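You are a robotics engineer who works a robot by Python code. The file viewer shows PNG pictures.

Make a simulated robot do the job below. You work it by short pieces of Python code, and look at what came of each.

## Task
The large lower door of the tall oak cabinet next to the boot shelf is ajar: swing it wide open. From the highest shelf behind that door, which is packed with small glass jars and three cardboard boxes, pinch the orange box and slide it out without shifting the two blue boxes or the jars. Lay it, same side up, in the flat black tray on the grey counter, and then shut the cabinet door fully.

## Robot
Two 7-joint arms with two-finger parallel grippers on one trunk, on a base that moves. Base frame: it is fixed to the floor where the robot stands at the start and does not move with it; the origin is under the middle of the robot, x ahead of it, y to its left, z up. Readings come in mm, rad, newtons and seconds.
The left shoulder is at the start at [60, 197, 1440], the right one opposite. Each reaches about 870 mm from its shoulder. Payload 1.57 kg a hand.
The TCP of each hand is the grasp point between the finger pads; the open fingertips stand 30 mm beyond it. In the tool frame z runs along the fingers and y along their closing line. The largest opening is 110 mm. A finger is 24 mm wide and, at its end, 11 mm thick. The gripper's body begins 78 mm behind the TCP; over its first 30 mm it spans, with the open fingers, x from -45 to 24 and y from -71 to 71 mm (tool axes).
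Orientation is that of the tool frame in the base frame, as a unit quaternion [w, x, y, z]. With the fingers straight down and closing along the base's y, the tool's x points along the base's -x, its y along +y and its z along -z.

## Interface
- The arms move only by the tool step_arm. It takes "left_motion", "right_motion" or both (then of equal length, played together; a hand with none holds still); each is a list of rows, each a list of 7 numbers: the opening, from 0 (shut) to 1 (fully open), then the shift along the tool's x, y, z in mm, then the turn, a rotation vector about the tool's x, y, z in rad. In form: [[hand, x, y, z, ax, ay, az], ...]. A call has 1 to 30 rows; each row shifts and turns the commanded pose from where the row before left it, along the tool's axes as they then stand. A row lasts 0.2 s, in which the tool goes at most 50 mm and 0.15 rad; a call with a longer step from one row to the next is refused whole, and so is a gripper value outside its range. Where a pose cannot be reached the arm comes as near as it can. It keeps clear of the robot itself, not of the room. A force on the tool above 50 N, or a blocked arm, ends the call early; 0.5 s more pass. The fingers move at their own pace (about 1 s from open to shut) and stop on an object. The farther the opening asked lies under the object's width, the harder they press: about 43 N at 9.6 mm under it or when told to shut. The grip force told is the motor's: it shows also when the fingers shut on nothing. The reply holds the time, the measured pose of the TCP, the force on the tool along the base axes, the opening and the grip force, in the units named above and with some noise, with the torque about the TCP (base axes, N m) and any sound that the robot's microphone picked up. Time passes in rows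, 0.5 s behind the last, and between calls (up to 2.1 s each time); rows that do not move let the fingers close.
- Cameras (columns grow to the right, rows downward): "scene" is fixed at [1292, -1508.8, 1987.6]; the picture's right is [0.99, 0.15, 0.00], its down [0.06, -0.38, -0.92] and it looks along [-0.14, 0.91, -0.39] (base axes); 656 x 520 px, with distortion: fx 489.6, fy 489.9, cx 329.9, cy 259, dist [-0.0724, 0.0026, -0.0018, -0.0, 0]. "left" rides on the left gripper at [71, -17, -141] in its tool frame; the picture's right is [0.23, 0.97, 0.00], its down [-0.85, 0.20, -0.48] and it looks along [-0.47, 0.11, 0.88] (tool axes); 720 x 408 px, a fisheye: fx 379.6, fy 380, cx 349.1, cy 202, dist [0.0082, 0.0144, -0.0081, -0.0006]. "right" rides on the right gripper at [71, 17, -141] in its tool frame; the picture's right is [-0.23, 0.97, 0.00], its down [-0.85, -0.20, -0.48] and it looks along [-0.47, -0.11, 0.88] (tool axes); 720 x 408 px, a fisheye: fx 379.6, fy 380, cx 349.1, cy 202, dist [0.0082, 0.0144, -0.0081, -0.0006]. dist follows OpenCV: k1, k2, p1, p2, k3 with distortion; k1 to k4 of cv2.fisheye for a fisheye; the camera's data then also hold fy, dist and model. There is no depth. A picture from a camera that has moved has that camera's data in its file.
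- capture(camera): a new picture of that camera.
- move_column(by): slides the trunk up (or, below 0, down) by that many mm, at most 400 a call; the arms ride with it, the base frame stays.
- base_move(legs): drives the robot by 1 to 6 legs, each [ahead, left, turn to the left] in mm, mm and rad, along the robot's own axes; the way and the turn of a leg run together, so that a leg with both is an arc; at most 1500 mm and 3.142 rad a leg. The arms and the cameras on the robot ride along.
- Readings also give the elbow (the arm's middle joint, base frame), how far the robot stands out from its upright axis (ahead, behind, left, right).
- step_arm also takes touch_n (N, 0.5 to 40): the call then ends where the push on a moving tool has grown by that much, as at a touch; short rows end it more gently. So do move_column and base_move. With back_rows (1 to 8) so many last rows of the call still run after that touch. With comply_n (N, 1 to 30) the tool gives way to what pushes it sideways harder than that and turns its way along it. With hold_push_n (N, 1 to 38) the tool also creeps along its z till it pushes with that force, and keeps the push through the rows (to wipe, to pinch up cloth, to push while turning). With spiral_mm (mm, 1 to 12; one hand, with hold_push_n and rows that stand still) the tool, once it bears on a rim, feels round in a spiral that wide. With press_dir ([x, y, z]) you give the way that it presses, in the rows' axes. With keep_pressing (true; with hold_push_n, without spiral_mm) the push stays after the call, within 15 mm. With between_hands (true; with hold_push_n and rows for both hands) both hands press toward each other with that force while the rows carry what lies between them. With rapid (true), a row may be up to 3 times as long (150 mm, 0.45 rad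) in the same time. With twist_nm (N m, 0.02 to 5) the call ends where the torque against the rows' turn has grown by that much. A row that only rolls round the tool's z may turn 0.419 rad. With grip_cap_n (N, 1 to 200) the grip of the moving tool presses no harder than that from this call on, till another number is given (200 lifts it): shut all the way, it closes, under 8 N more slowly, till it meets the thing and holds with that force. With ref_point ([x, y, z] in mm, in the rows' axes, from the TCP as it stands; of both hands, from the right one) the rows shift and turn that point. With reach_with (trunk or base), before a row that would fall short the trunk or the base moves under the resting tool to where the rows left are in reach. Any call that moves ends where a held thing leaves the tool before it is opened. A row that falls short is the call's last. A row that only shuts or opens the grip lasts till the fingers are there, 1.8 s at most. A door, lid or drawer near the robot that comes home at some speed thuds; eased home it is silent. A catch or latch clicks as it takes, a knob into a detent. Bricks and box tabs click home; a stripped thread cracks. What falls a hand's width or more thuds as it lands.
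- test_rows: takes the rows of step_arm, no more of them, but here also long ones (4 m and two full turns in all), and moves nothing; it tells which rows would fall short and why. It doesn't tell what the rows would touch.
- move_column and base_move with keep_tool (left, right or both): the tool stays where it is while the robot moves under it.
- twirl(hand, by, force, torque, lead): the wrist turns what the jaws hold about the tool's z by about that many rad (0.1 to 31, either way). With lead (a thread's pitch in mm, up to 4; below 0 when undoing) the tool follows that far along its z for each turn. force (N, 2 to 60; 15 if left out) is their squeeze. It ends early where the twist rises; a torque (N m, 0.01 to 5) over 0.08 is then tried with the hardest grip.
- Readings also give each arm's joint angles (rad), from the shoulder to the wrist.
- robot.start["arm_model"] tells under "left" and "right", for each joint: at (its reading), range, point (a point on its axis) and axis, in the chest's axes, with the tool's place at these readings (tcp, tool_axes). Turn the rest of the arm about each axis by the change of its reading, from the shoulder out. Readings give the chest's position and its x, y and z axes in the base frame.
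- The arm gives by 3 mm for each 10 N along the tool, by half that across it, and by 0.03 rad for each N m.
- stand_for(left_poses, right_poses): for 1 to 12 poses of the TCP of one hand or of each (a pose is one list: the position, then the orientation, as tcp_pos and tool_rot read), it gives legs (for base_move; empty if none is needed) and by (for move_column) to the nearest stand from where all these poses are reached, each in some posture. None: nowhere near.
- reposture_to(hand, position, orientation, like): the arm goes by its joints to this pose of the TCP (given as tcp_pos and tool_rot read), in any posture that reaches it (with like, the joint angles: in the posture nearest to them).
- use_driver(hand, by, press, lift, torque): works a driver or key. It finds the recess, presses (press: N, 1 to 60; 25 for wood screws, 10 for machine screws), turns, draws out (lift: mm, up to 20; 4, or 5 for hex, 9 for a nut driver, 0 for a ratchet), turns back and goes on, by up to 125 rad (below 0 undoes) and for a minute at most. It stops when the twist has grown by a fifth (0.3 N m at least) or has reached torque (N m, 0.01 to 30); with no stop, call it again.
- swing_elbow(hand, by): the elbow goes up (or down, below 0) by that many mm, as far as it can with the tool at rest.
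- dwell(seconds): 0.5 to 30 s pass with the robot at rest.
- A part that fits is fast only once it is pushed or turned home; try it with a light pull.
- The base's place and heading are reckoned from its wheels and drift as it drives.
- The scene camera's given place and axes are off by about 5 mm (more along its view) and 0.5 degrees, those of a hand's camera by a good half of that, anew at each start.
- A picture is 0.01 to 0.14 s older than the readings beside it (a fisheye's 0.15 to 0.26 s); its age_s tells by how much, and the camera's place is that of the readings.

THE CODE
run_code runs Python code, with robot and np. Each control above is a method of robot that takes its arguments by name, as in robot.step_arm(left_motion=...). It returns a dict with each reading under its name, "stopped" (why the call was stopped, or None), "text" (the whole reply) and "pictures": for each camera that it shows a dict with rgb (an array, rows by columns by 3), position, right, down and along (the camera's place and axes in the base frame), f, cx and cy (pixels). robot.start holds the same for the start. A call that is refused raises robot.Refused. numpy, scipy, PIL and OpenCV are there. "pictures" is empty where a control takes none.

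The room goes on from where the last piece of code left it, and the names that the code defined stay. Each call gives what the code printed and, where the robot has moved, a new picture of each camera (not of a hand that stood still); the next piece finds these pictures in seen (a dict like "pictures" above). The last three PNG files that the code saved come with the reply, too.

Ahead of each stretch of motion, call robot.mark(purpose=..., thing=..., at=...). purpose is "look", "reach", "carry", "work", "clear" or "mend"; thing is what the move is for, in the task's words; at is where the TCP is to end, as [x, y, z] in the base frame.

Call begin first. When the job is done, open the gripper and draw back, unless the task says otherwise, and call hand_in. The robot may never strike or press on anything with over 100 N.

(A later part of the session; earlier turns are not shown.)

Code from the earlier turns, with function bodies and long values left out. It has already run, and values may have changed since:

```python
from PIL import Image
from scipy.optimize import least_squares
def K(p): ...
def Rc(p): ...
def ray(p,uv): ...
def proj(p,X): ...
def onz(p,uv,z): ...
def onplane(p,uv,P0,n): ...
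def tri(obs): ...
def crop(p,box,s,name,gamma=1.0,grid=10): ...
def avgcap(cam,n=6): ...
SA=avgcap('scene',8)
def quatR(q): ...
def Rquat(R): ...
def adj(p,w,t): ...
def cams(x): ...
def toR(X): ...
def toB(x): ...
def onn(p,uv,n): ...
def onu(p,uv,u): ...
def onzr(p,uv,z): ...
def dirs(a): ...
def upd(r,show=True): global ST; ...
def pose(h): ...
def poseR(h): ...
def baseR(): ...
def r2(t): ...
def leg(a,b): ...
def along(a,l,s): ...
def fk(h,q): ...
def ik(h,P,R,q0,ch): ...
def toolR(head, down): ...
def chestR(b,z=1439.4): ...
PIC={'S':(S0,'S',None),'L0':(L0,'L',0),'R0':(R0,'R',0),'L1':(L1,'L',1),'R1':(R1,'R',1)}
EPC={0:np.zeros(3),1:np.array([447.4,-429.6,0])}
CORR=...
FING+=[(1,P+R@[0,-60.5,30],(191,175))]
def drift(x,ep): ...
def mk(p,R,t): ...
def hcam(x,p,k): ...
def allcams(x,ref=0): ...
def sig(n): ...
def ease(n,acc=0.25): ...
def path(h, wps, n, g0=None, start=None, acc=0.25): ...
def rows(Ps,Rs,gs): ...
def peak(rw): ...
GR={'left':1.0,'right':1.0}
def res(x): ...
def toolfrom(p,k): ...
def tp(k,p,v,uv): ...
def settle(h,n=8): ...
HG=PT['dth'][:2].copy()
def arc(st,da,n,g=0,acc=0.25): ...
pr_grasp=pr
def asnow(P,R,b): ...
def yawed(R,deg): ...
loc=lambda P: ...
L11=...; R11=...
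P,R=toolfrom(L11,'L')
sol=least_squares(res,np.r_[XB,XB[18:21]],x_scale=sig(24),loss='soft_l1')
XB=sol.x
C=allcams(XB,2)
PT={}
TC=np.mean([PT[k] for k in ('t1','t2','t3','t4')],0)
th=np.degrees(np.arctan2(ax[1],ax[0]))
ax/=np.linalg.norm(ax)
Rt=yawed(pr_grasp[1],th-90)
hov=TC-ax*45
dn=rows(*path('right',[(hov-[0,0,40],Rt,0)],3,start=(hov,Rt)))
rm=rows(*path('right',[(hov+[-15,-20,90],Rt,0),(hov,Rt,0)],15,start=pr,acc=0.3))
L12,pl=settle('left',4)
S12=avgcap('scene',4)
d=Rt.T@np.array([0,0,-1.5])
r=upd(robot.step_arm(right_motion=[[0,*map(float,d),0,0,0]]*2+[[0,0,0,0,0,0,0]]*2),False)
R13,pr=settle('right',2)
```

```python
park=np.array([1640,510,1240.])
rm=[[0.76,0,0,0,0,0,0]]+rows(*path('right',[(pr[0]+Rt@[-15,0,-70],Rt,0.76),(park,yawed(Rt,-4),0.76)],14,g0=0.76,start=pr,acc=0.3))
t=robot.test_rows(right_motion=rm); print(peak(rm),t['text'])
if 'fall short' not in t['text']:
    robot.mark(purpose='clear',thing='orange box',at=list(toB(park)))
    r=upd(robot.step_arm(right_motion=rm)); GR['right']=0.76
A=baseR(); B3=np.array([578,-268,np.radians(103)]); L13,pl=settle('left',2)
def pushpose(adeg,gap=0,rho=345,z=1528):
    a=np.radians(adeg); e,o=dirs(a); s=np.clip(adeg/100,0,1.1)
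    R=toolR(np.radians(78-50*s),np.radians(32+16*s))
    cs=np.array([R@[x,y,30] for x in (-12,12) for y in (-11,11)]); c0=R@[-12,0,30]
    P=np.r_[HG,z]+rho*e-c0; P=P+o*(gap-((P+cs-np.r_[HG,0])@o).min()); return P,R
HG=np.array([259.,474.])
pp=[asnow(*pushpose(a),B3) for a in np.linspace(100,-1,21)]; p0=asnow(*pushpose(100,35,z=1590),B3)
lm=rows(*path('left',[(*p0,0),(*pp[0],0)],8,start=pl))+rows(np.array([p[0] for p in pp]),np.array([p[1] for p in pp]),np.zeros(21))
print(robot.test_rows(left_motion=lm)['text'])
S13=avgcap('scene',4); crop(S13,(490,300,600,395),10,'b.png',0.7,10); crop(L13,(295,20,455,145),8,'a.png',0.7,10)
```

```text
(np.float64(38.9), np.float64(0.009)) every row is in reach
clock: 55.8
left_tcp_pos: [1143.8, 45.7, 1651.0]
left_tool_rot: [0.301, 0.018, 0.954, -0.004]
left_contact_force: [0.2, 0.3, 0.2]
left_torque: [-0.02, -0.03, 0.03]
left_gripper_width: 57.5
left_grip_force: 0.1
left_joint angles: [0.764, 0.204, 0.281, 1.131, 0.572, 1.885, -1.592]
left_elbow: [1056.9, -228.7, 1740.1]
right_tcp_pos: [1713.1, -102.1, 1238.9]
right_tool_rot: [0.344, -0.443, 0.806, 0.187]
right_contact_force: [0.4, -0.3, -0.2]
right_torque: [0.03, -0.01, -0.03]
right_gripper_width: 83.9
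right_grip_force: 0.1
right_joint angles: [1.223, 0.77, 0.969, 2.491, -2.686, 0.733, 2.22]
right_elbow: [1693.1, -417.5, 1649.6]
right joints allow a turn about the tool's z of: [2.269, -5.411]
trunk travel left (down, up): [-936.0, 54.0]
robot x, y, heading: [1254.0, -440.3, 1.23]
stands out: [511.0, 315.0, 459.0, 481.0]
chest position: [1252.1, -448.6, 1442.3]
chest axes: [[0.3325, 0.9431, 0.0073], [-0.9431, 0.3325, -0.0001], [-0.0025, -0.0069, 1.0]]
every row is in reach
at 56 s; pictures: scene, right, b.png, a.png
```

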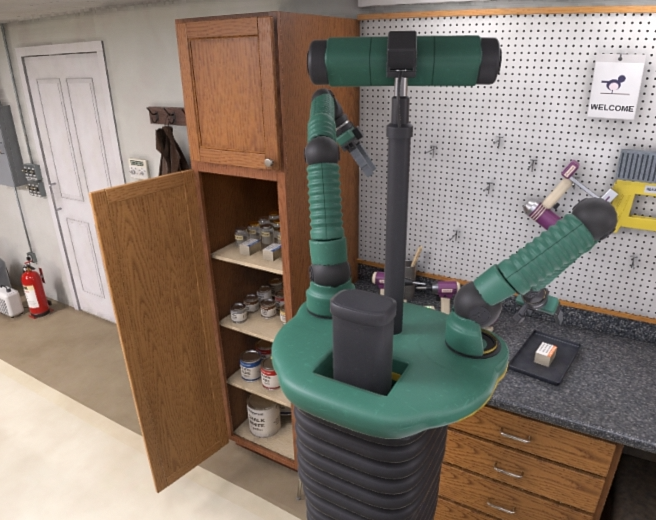

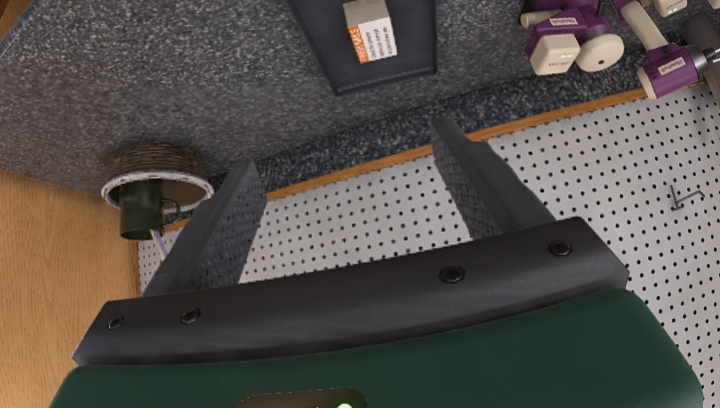

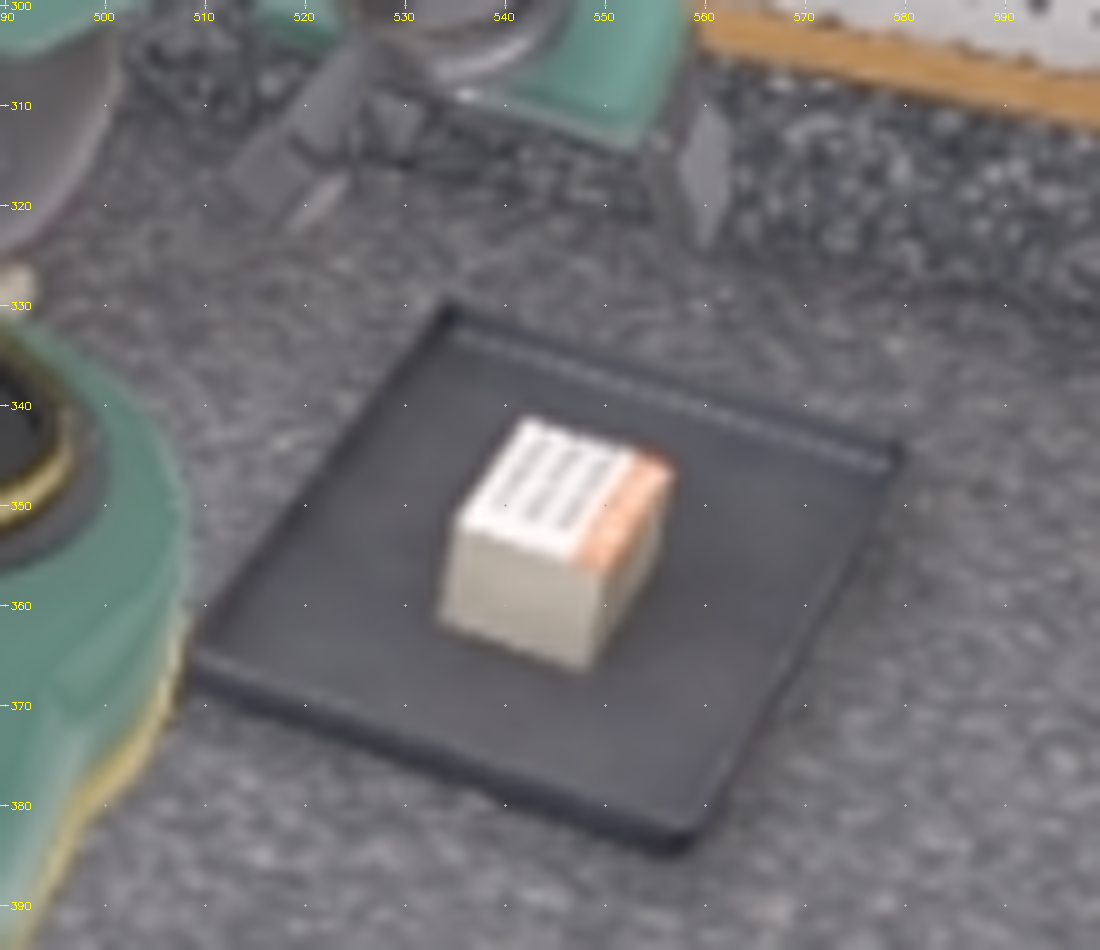

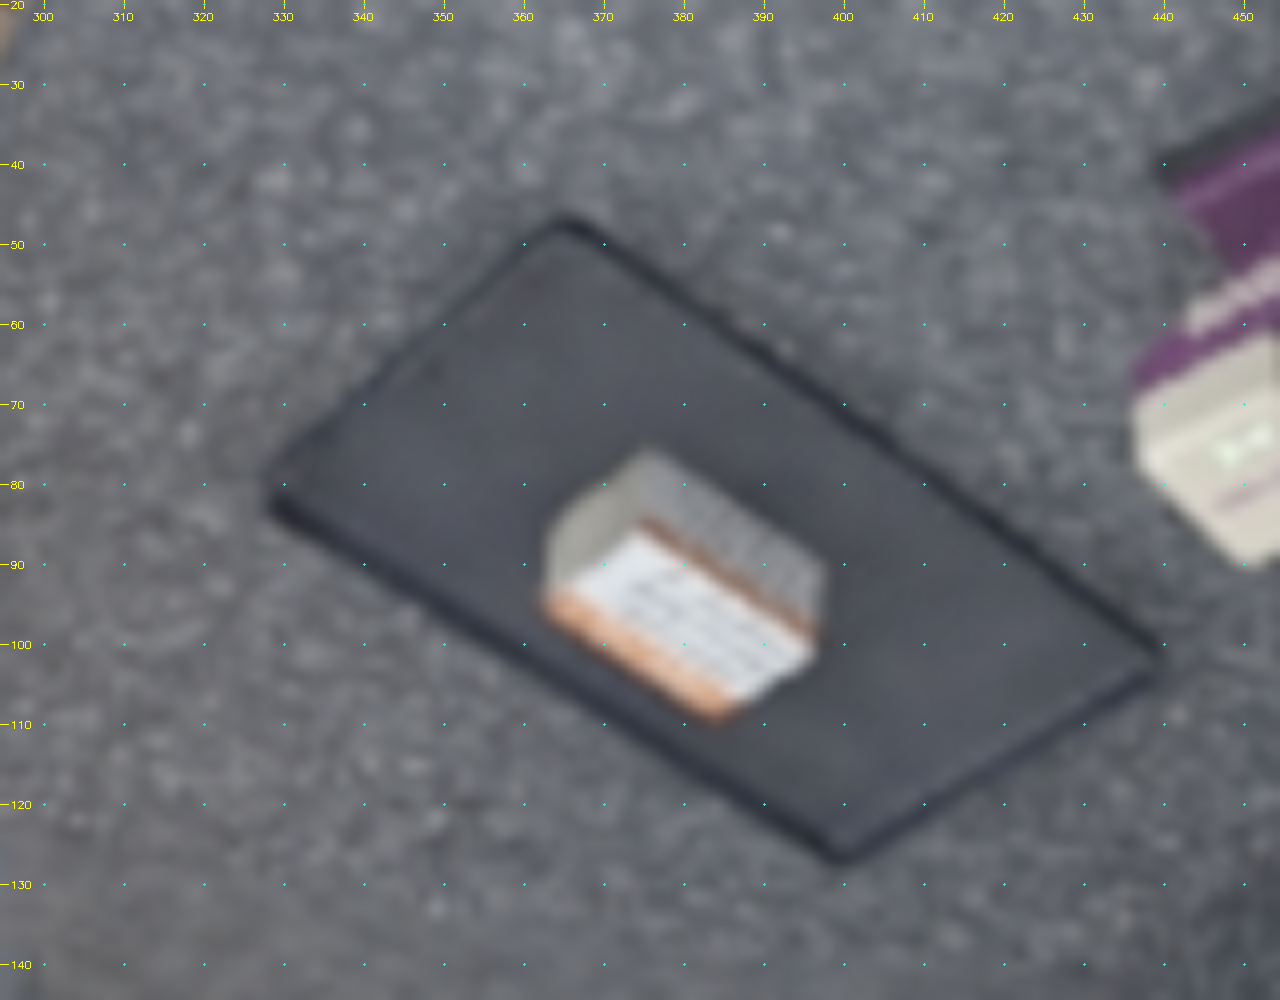

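```python
A=baseR(); l=leg(A,B3); print(l)
loc=lambda P: r2(-A[2])@(np.array(P[:2])-A[:2])
items=dict(Ltip=loc(pl[0]+pl[1]@[0,45,30]),Lbody=loc(pl[0]+pl[1]@[-45,71,-90]),Lwrist=loc(pl[0]-pl[1][:,2]*243+[0,50,0]))
cl=1e9
for s in np.linspace(0,1,41):
    b=along(A,l,s)
    for k,v in items.items():
        p=b[:2]+r2(b[2])@v; cl=min(cl,np.hypot(max(p[0]-715,0),max(435-p[1],0)))
print('least clearance',cl)
if cl>45:
    robot.mark(purpose='reach',thing='cabinet door',at=list(toB(np.r_[B3[:2]+r2(B3[2])@loc(pl[0]),1650])))
    r=upd(robot.base_move(legs=[l])); print(baseR())
    L14,pl=settle('left',4); R14,pr=settle('right',6); S14=avgcap('scene',6); print(pl[0],pr[0])
    crop(L14,(260,0,660,300),4,'a.png',0.8,20)
```

```text
[-204.8403068506206, 783.271934444402, 0.2064083754428656]
least clearance 35.75266950746967
at 56 s; pictures: none, as the robot has not moved
```

```python
M2=np.array([990,-215,np.radians(97)])
robot.mark(purpose='reach',thing='cabinet door',at=list(toB(np.r_[B3[:2]+r2(B3[2])@loc(pl[0]),1650])))
r=upd(robot.base_move(legs=[leg(A,M2),leg(M2,B3)])); print(baseR())
L14,pl=settle('left',4); R14,pr=settle('right',6); S14=avgcap('scene',6); print(pl[0],pr[0])
crop(L14,(260,0,660,300),4,'a.png',0.8,20)
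crop(R14,(420,80,720,300),5,'b.png',0.7,10)
```

```text
clock: 61.2
left_tcp_pos: [238.1, -3.7, 1650.4]
left_tool_rot: [0.3, -0.084, 0.95, 0.028]
left_contact_force: [-0.7, -0.4, -0.9]
left_torque: [0.0, 0.0, 0.0]
left_gripper_width: 57.5
left_grip_force: 0.1
left_joint angles: [0.785, 0.171, 0.272, 1.162, 0.586, 1.895, -1.614]
left_elbow: [216.8, -301.2, 1742.1]
right_tcp_pos: [824.7, -29.0, 1236.9]
right_tool_rot: [0.322, -0.527, 0.755, 0.221]
right_contact_force: [-0.5, -0.2, -0.6]
right_torque: [0.01, 0.03, -0.01]
right_gripper_width: 83.9
right_grip_force: 0.1
right_joint angles: [1.255, 0.756, 0.986, 2.525, -2.707, 0.742, 2.236]
right_elbow: [872.4, -350.6, 1650.1]
trunk travel left (down, up): [-936.0, 54.0]
robot x, y, heading: [450.7, -459.4, 1.441]
stands out: [513.0, 307.0, 462.0, 480.0]
chest position: [450.8, -456.0, 1439.3]
chest axes: [[0.1246, 0.9922, -0.0016], [-0.9922, 0.1246, -0.0009], [-0.0007, 0.0017, 1.0]]
[ 583.99  -270.433    1.802]
[ 225.115   80.188 1649.717] [ 782.004  267.024 1236.222]
at 61 s; pictures: scene, right, left, a.png, b.png
```

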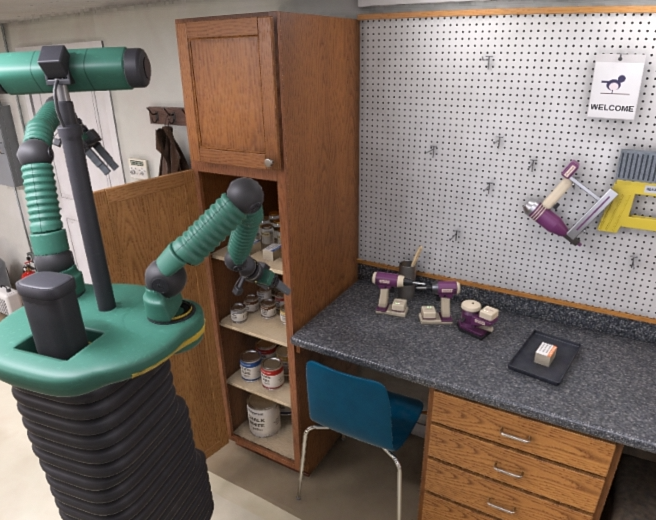

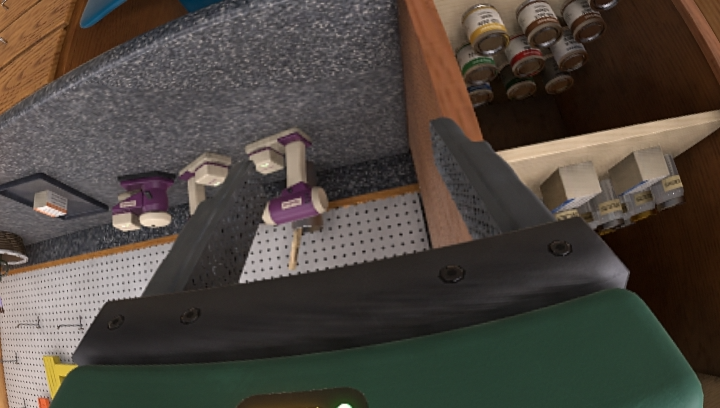

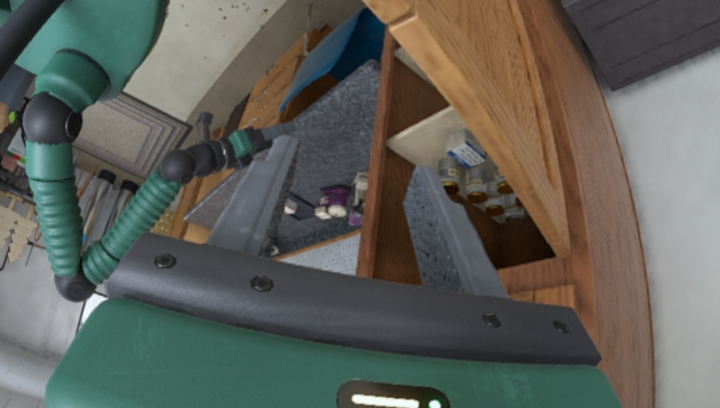

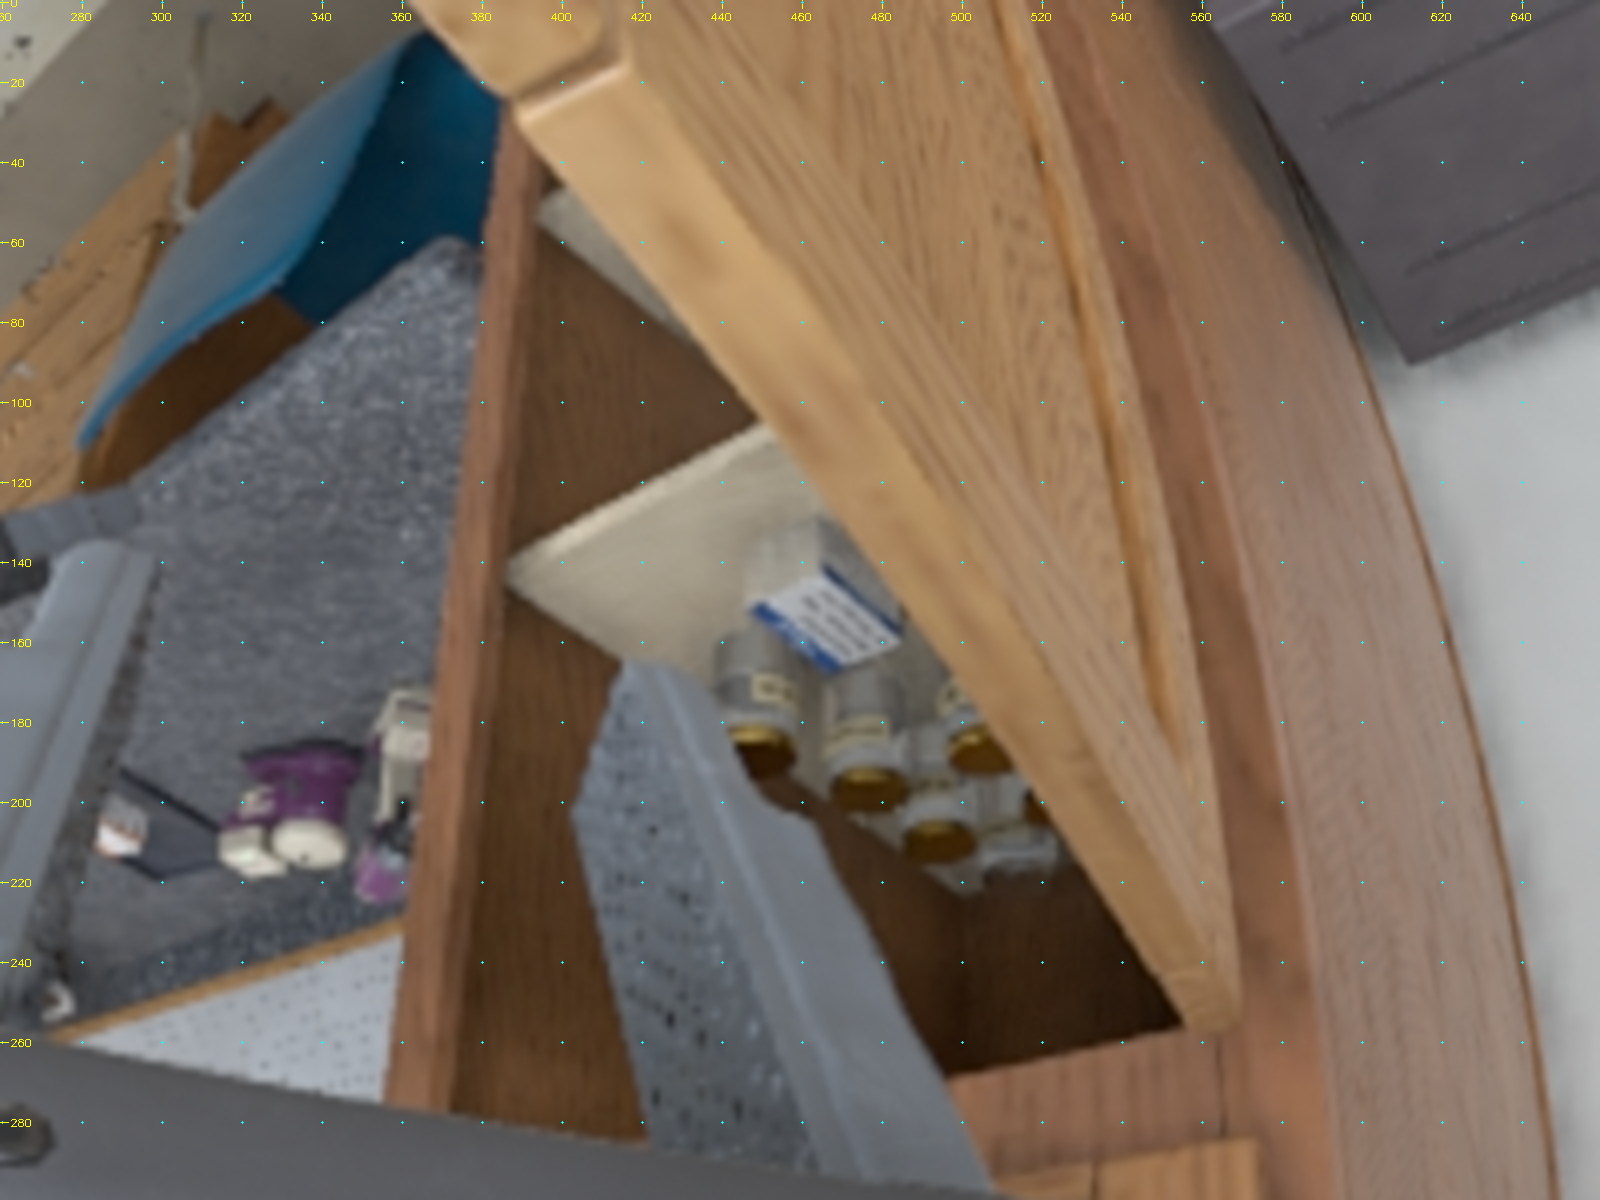

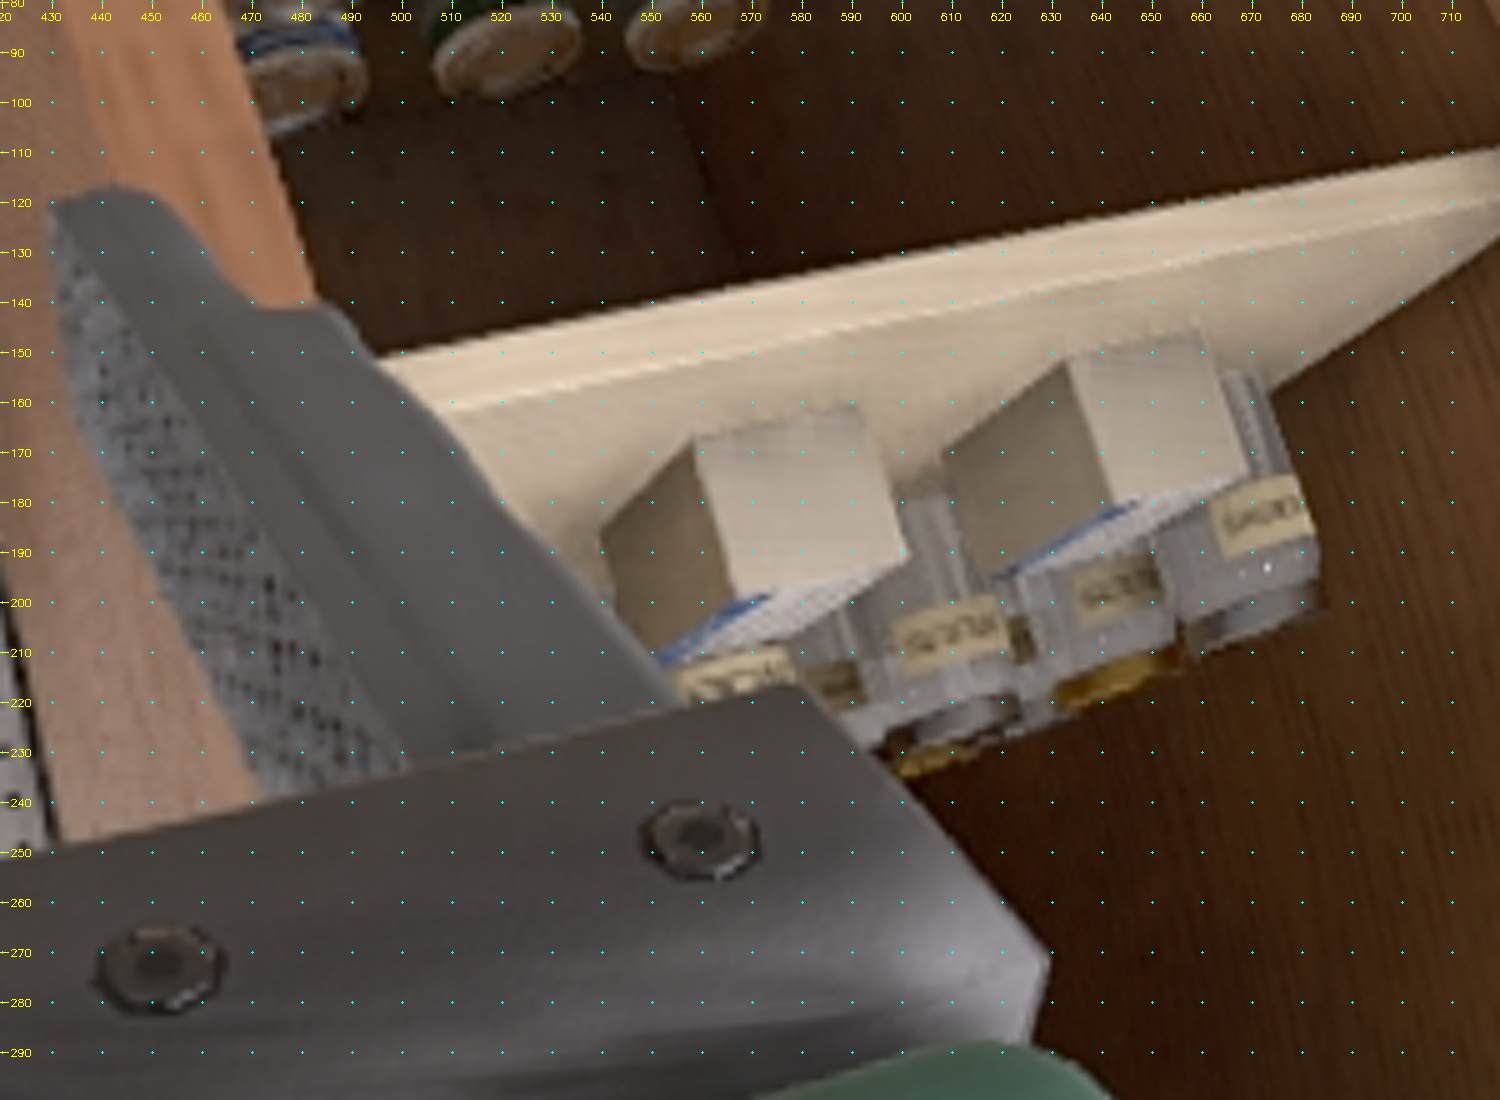

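```python
cl_=hcam(XB,L14,'L'); cr_=hcam(XB,R14,'R')
pts_=[onzr(cl_,uv,1555) for uv in [(416,14),(470,87),(520,166),(569,255)]]; print(np.array(pts_))
print('inner',np.array([onzr(cl_,uv,1555) for uv in [(386,26),(453,106),(556,256)]]))
print('blue',[toR(tri([(cl_,a),(cr_,b)])[0]).round(1) for a,b in [((465,143),(601.5,191)),((447,151.5),(566.5,199.5))]],'was [498.3 594.5 1206] [551.2 597 1206]')
d=pts_[0]-pts_[-1]; print('angle',np.degrees(np.arctan2(-d[1],d[0])))
hp=np.array([pr[0]+pr[1]@v for v in [(-12,58,30),(-45,71,-78),(-45,80,-110),(71,40,-141),(0,50,-243)]]); print('right hand radius',np.linalg.norm(hp[:,:2]-pts_[-1][:2],axis=1))
```

```text
[[ 189.779   75.16  1555.   ]
 [ 198.79   135.534 1555.   ]
 [ 213.622  230.783 1555.   ]
 [ 246.78   450.99  1555.   ]]
inner [[ 206.904   70.802 1555.   ]
 [ 217.303  143.262 1555.   ]
 [ 262.461  444.037 1555.   ]]
blue [array([ 482. ,  574.6, 1206.2]), array([ 535.4,  578.9, 1205.4])] was [498.3 594.5 1206] [551.2 597 1206]
angle 98.62407385414747
right hand radius [501.429 509.157 511.138 598.779 604.296]
at 61 s; pictures: none, as the robot has not moved
```

```python
HG=np.array([245.5,453.])
p0=pushpose(98.6,38,z=1595); p1=pushpose(98.6,14)
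lm1=rows(*path('left',[(*p0,0),(*p1,0)],9,start=pl))
s=ease(30,0.3); pp=[pushpose(98.6+(3-98.6)*x,14*max(0,1-i/5)) for i,x in enumerate(s)]
lm2=rows(np.array([p[0] for p in pp]),np.array([p[1] for p in pp]),np.zeros(31))
pt=pp[::3]; lmt=rows(np.array([p[0] for p in pt]),np.array([p[1] for p in pt]),np.zeros(len(pt)))
t=robot.test_rows(left_motion=lm1+lmt); print(p0[0],p1[0],pp[-1][0],peak(lm1),peak(lm2),t['text'])
if 'fall short' not in t['text']:
    robot.mark(purpose='reach',thing='cabinet door',at=list(toB(p1[0])))
    r=upd(robot.step_arm(left_motion=lm1),False); GR['left']=0; print(r['stopped'],r['left_contact_force'],poseR('left')[0])
    if not r['stopped'] and np.linalg.norm(poseR('left')[0]-p1[0])<8:
        robot.mark(purpose='work',thing='cabinet door',at=list(toB(pushpose(-1)[0])))
        r=upd(robot.step_arm(left_motion=lm2))
L15,pl=settle('left',3); print(pl[0]); R15,pr=settle('right',3); crop(R15,(360,0,720,300),3,'a.png',0.8,20)
```

```text
[ 124.268  104.609 1609.151] [ 147.998  101.02  1542.151] [ 582.51   402.068 1533.987] (np.float64(33.9), np.float64(0.032)) (np.float64(28.2), np.float64(0.042)) every row is in reach
None [-0.2, -0.9, 0.2] [ 145.824  101.818 1542.8  ]
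clock: 71.2
left_tcp_pos: [685.1, 171.7, 1534.9]
left_tool_rot: [0.426, -0.409, 0.775, 0.225]
left_contact_force: [0.3, -0.2, 0.3]
left_torque: [-0.04, -0.01, 0.04]
left_gripper_width: 0.0
left_grip_force: 33.1
left_joint angles: [-0.34, 0.482, 0.321, 1.335, -0.585, 0.38, 0.506]
left_elbow: [352.0, -225.3, 1699.6]
right_tcp_pos: [828.2, -28.2, 1235.7]
right_tool_rot: [0.322, -0.526, 0.755, 0.222]
right_contact_force: [-0.4, 0.3, -0.5]
right_torque: [0.01, 0.04, 0.02]
right_gripper_width: 83.9
right_grip_force: 0.0
right_joint angles: [1.255, 0.752, 0.99, 2.529, -2.704, 0.744, 2.238]
right_elbow: [871.2, -352.7, 1654.1]
left joints allow a turn about the tool's z of: [3.84, -3.316]
trunk travel left (down, up): [-936.0, 54.0]
robot x, y, heading: [451.1, -459.4, 1.441]
stands out: [687.0, 307.0, 294.0, 484.0]
chest position: [454.7, -455.8, 1440.3]
chest axes: [[0.1247, 0.9922, -0.0021], [-0.9922, 0.1247, 0.0017], [0.002, 0.0019, 1.0]]
heard: click
[ 582.314  403.129 1534.205]
at 71 s; pictures: scene, left, a.png
```

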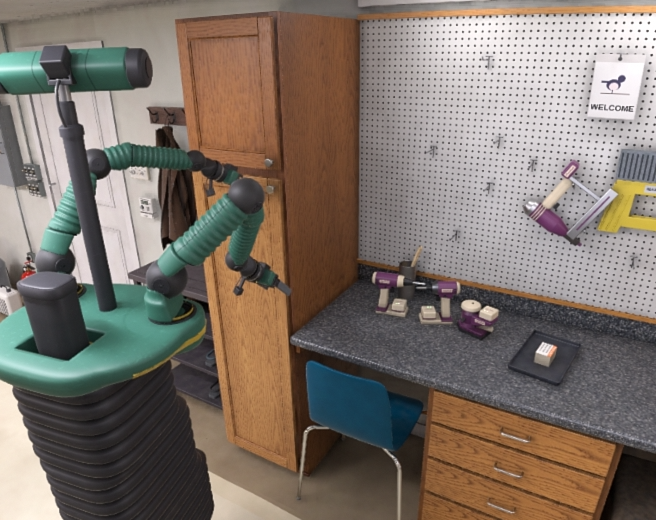

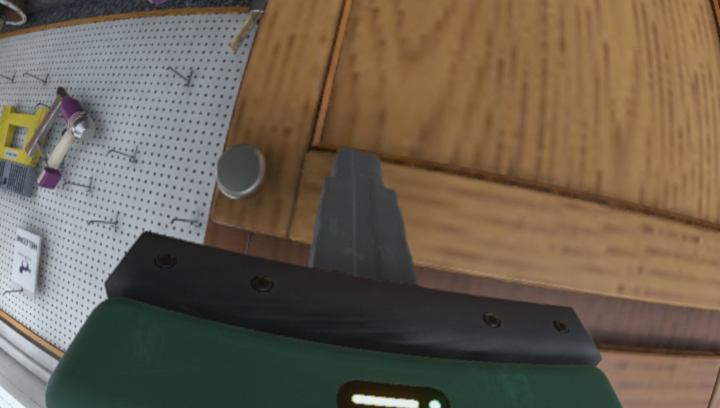

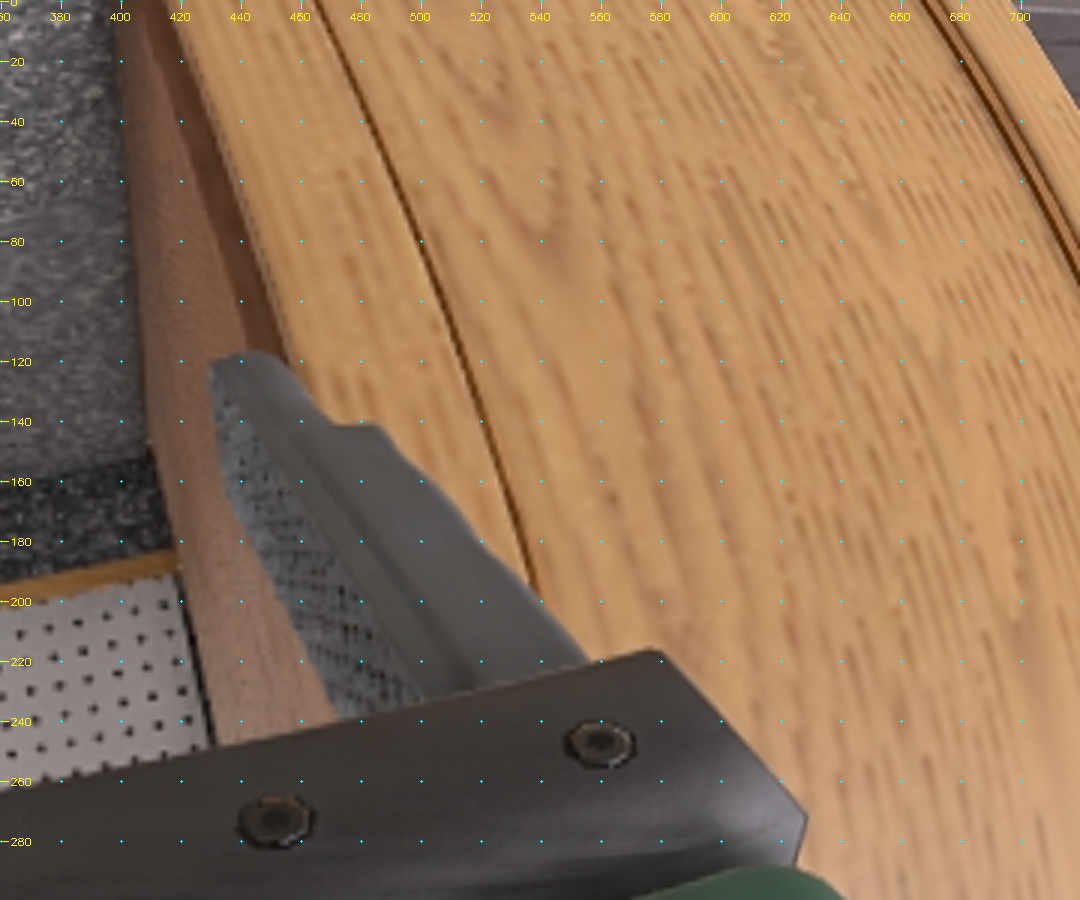

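```python
S15=avgcap('scene',10); crop(S15,(250,145,300,205),18,'a.png',0.8,5); crop(S15,(215,410,315,485),12,'b.png',0.7,10)
cl_=hcam(XB,L15,'L')
crop(L15,(180,130,720,408),3,'c.png',0.8,20)
print('lower door top edge',[onzr(cl_,uv,1555).round(1) for uv in [(213,221),(290,238),(420,266),(700,305)]])
Sx=allcams(XB,1)['S']
for a in (0,1,2,3):
    e,o=dirs(np.radians(a-0.25)); print(a,'knob',proj(Sx,toB(np.array([259,474,1526])+409.5*e+26*o)),'upper knob',proj(Sx,toB(np.array([259,474,1625])+409.5*e+26*o)),'bottom corner',proj(Sx,toB(np.array([260,474.8,110])+430*e)))
```

```text
lower door top edge [array([ 648.7,  411.9, 1555. ]), array([ 609.4,  414. , 1555. ]), array([ 550.8,  397.1, 1555. ]), array([ 361.6,  435.9, 1555. ])]
0 knob [269.499 189.064] upper knob [267.787 162.129] bottom corner [295.911 472.451]
1 knob [268.226 189.508] upper knob [266.482 162.498] bottom corner [295.059 473.488]
2 knob [266.919 189.95 ] upper knob [265.143 162.866] bottom corner [294.181 474.52 ]
3 knob [265.579 190.391] upper knob [263.769 163.233] bottom corner [293.276 475.546]
at 71 s; pictures: a.png, b.png, c.png
```

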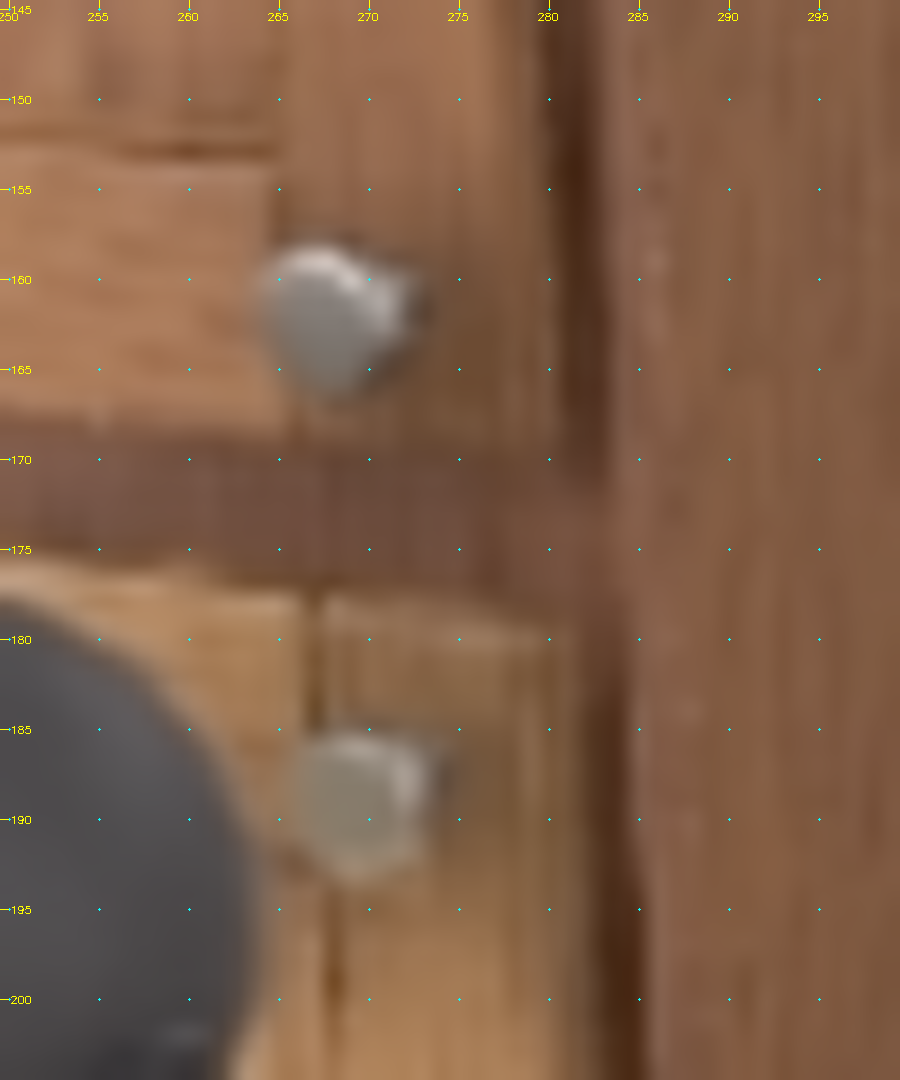

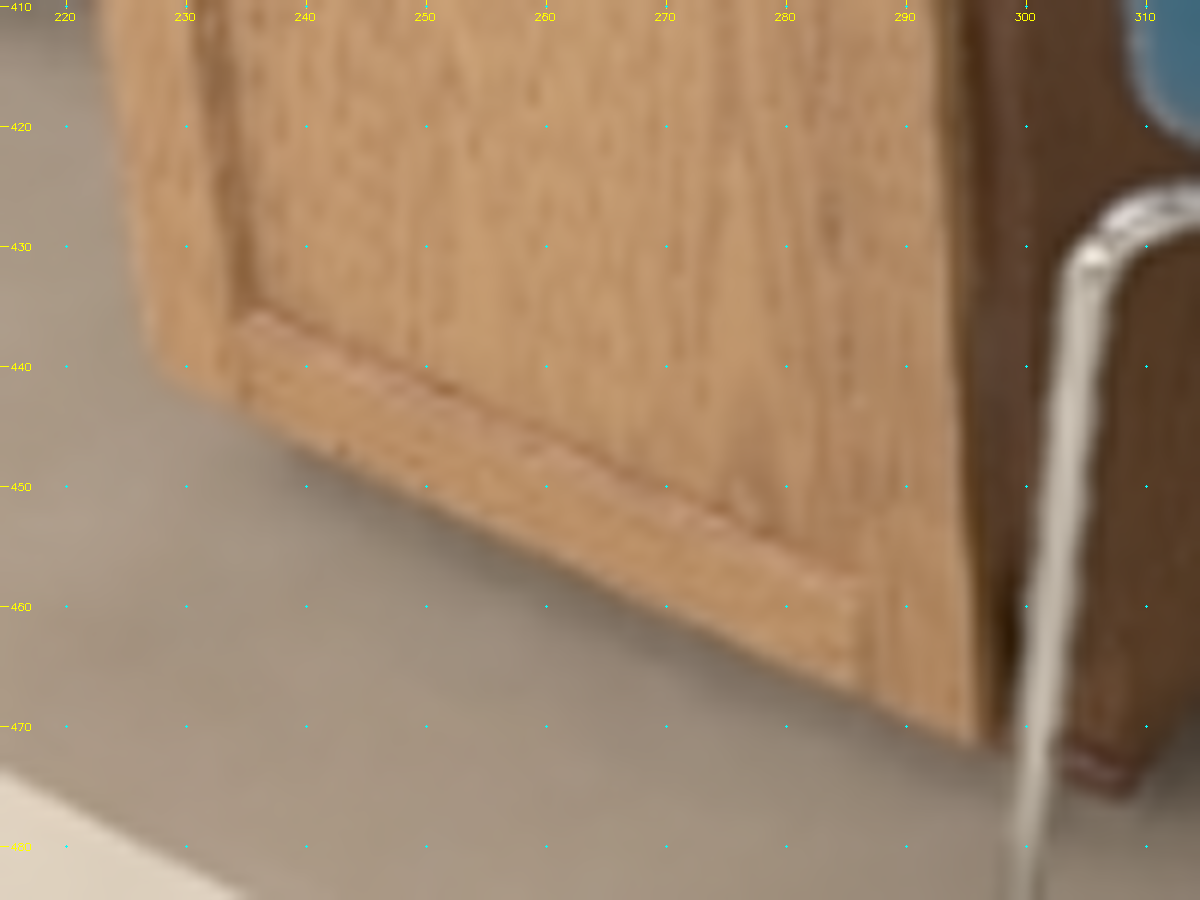

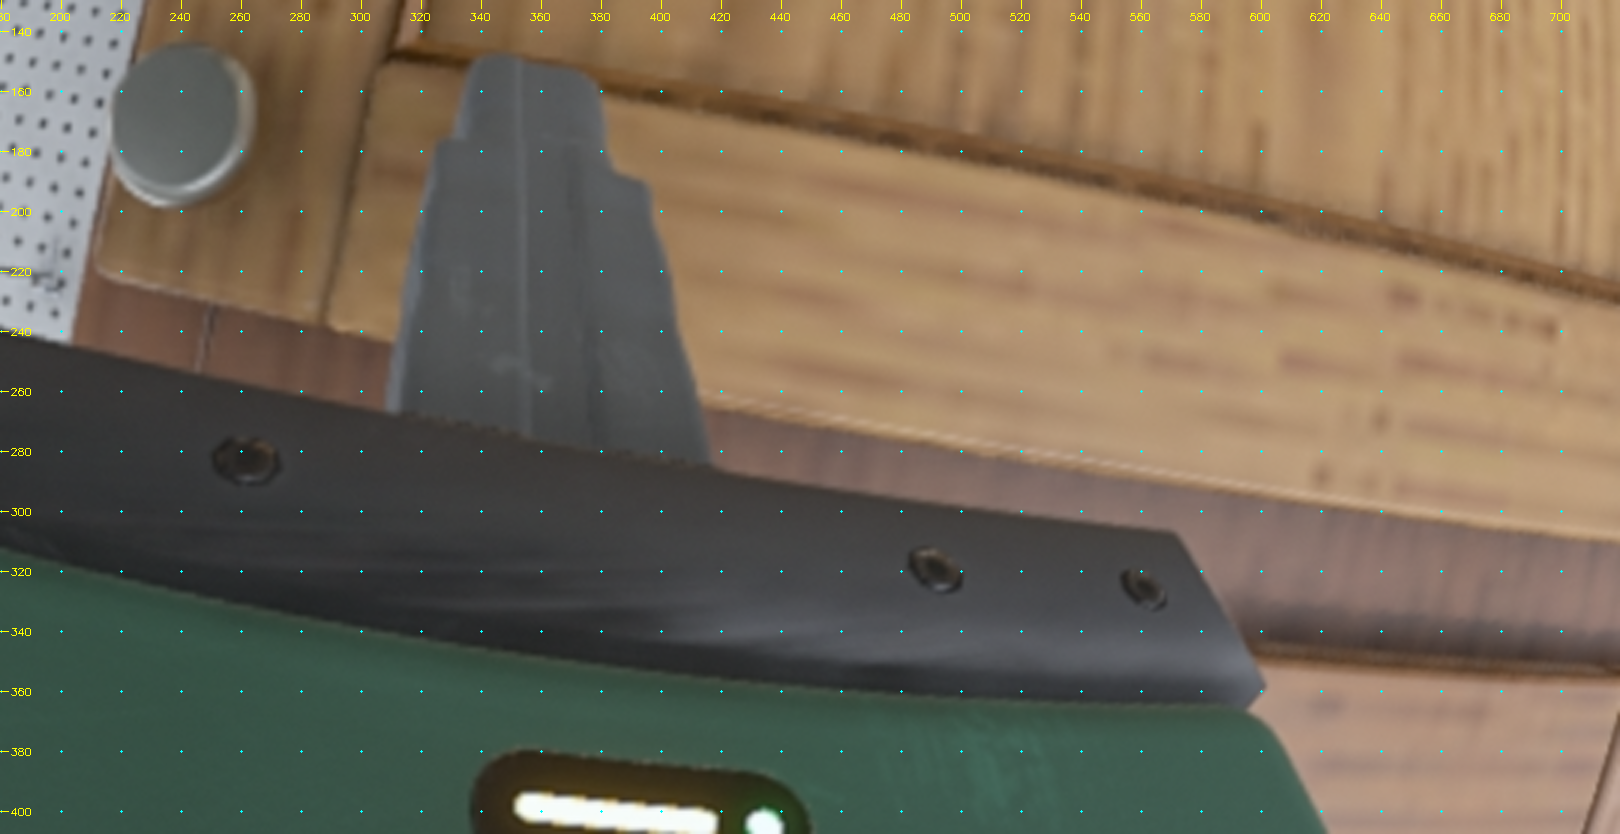

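```python
back=np.array([520,270,1545.])
lm=rows(*path('left',[(pl[0]+[-18,-45,4],pl[1],0.0),(back,toolR(np.radians(80),np.radians(48)),1.0)],9,start=pl))
t=robot.test_rows(left_motion=lm); print(peak(lm),t['text'])
if 'fall short' not in t['text']:
    robot.mark(purpose='clear',thing='cabinet door',at=list(toB(back)))
    r=upd(robot.step_arm(left_motion=lm)); GR['left']=1
S16=avgcap('scene',8); crop(S16,(250,145,300,205),14,'a.png',0.8,5)
Image.fromarray(np.clip(np.abs(S16['rgb']-SA['rgb'])*3,0,255).astype(np.uint8)).resize((1312,1040)).save('b.png')
```

```text
(np.float64(21.9), np.float64(0.062)) every row is in reach
clock: 73.4
left_tcp_pos: [583.1, 69.2, 1546.5]
left_tool_rot: [0.313, -0.463, 0.809, 0.18]
left_contact_force: [0.2, 0.3, 0.0]
left_torque: [0.04, 0.02, 0.0]
left_gripper_width: 109.8
left_grip_force: 0.2
left_joint angles: [-0.129, 0.115, 0.447, 1.637, -0.244, 0.675, 0.283]
left_elbow: [293.3, -312.2, 1744.8]
right_tcp_pos: [828.1, -28.1, 1235.6]
right_tool_rot: [0.322, -0.526, 0.755, 0.222]
right_contact_force: [0.6, -1.2, 0.3]
right_torque: [-0.04, 0.02, 0.0]
right_gripper_width: 83.9
right_grip_force: 0.1
right_joint angles: [1.253, 0.754, 0.988, 2.525, -2.704, 0.742, 2.236]
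right_elbow: [871.2, -352.7, 1654.1]
left joints allow a turn about the tool's z of: [3.84, -2.793]
trunk travel left (down, up): [-936.0, 54.0]
robot x, y, heading: [451.1, -459.5, 1.441]
stands out: [591.0, 307.0, 294.0, 483.0]
chest position: [454.4, -455.8, 1441.0]
chest axes: [[0.1247, 0.9922, -0.0018], [-0.9922, 0.1247, 0.0013], [0.0016, 0.0016, 1.0]]
at 73 s; pictures: scene, left, a.png, b.png
```

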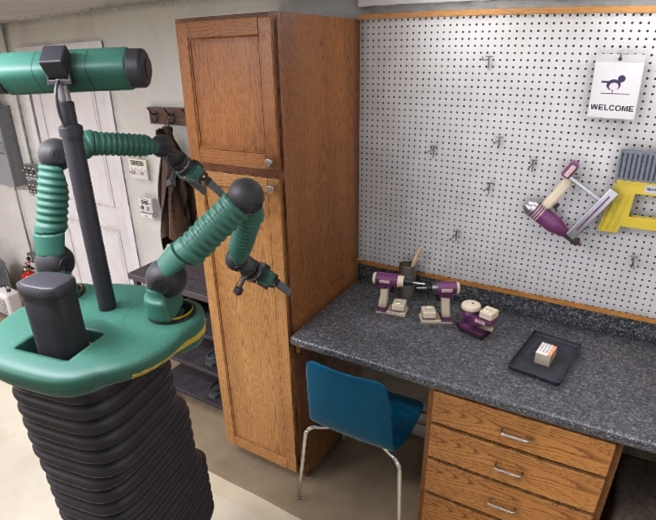

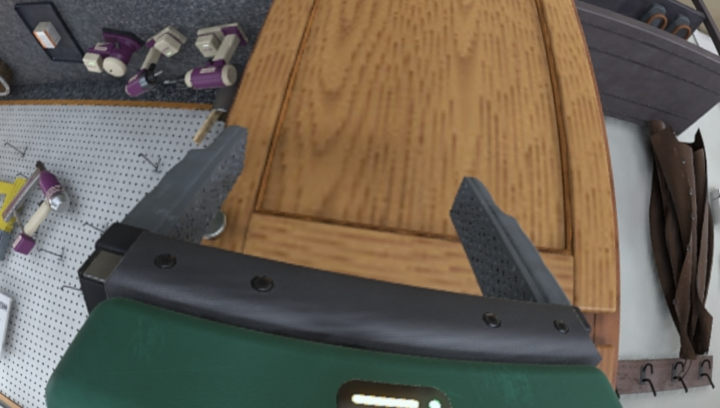

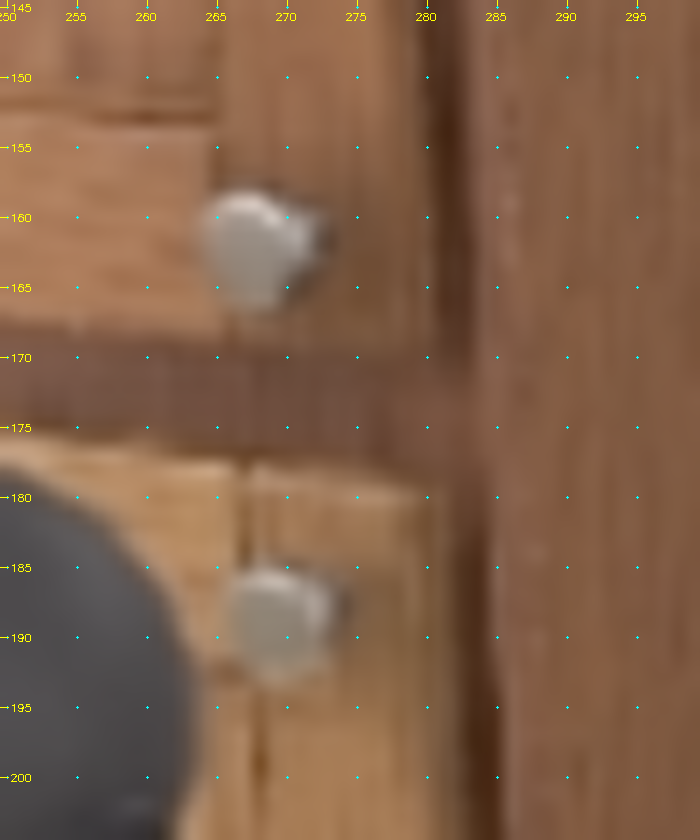

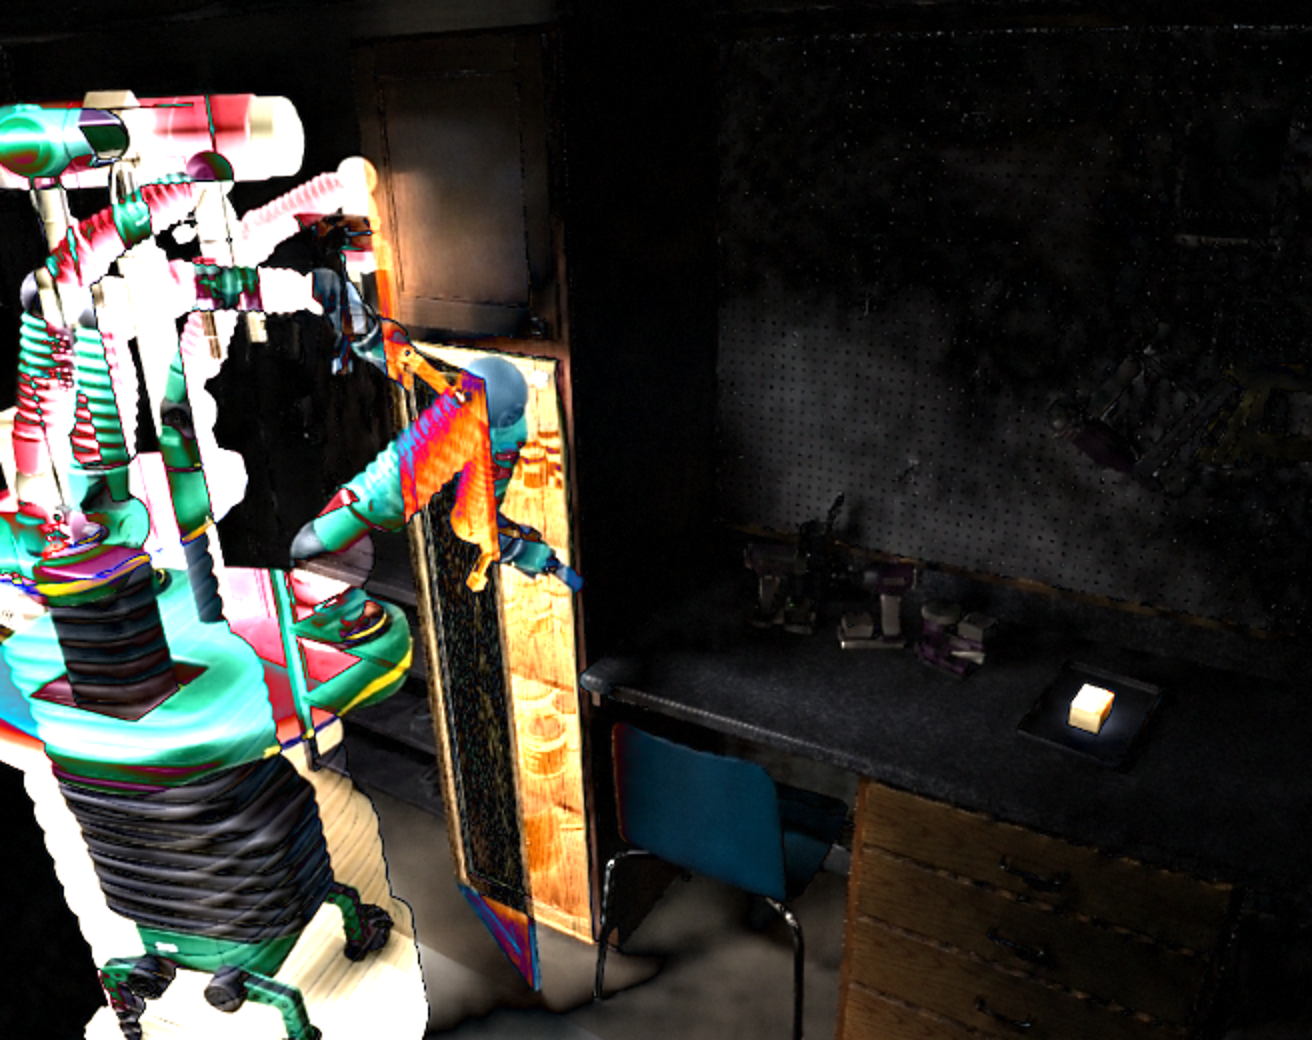

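Request:
hand_in()

```text
Handed in.
```

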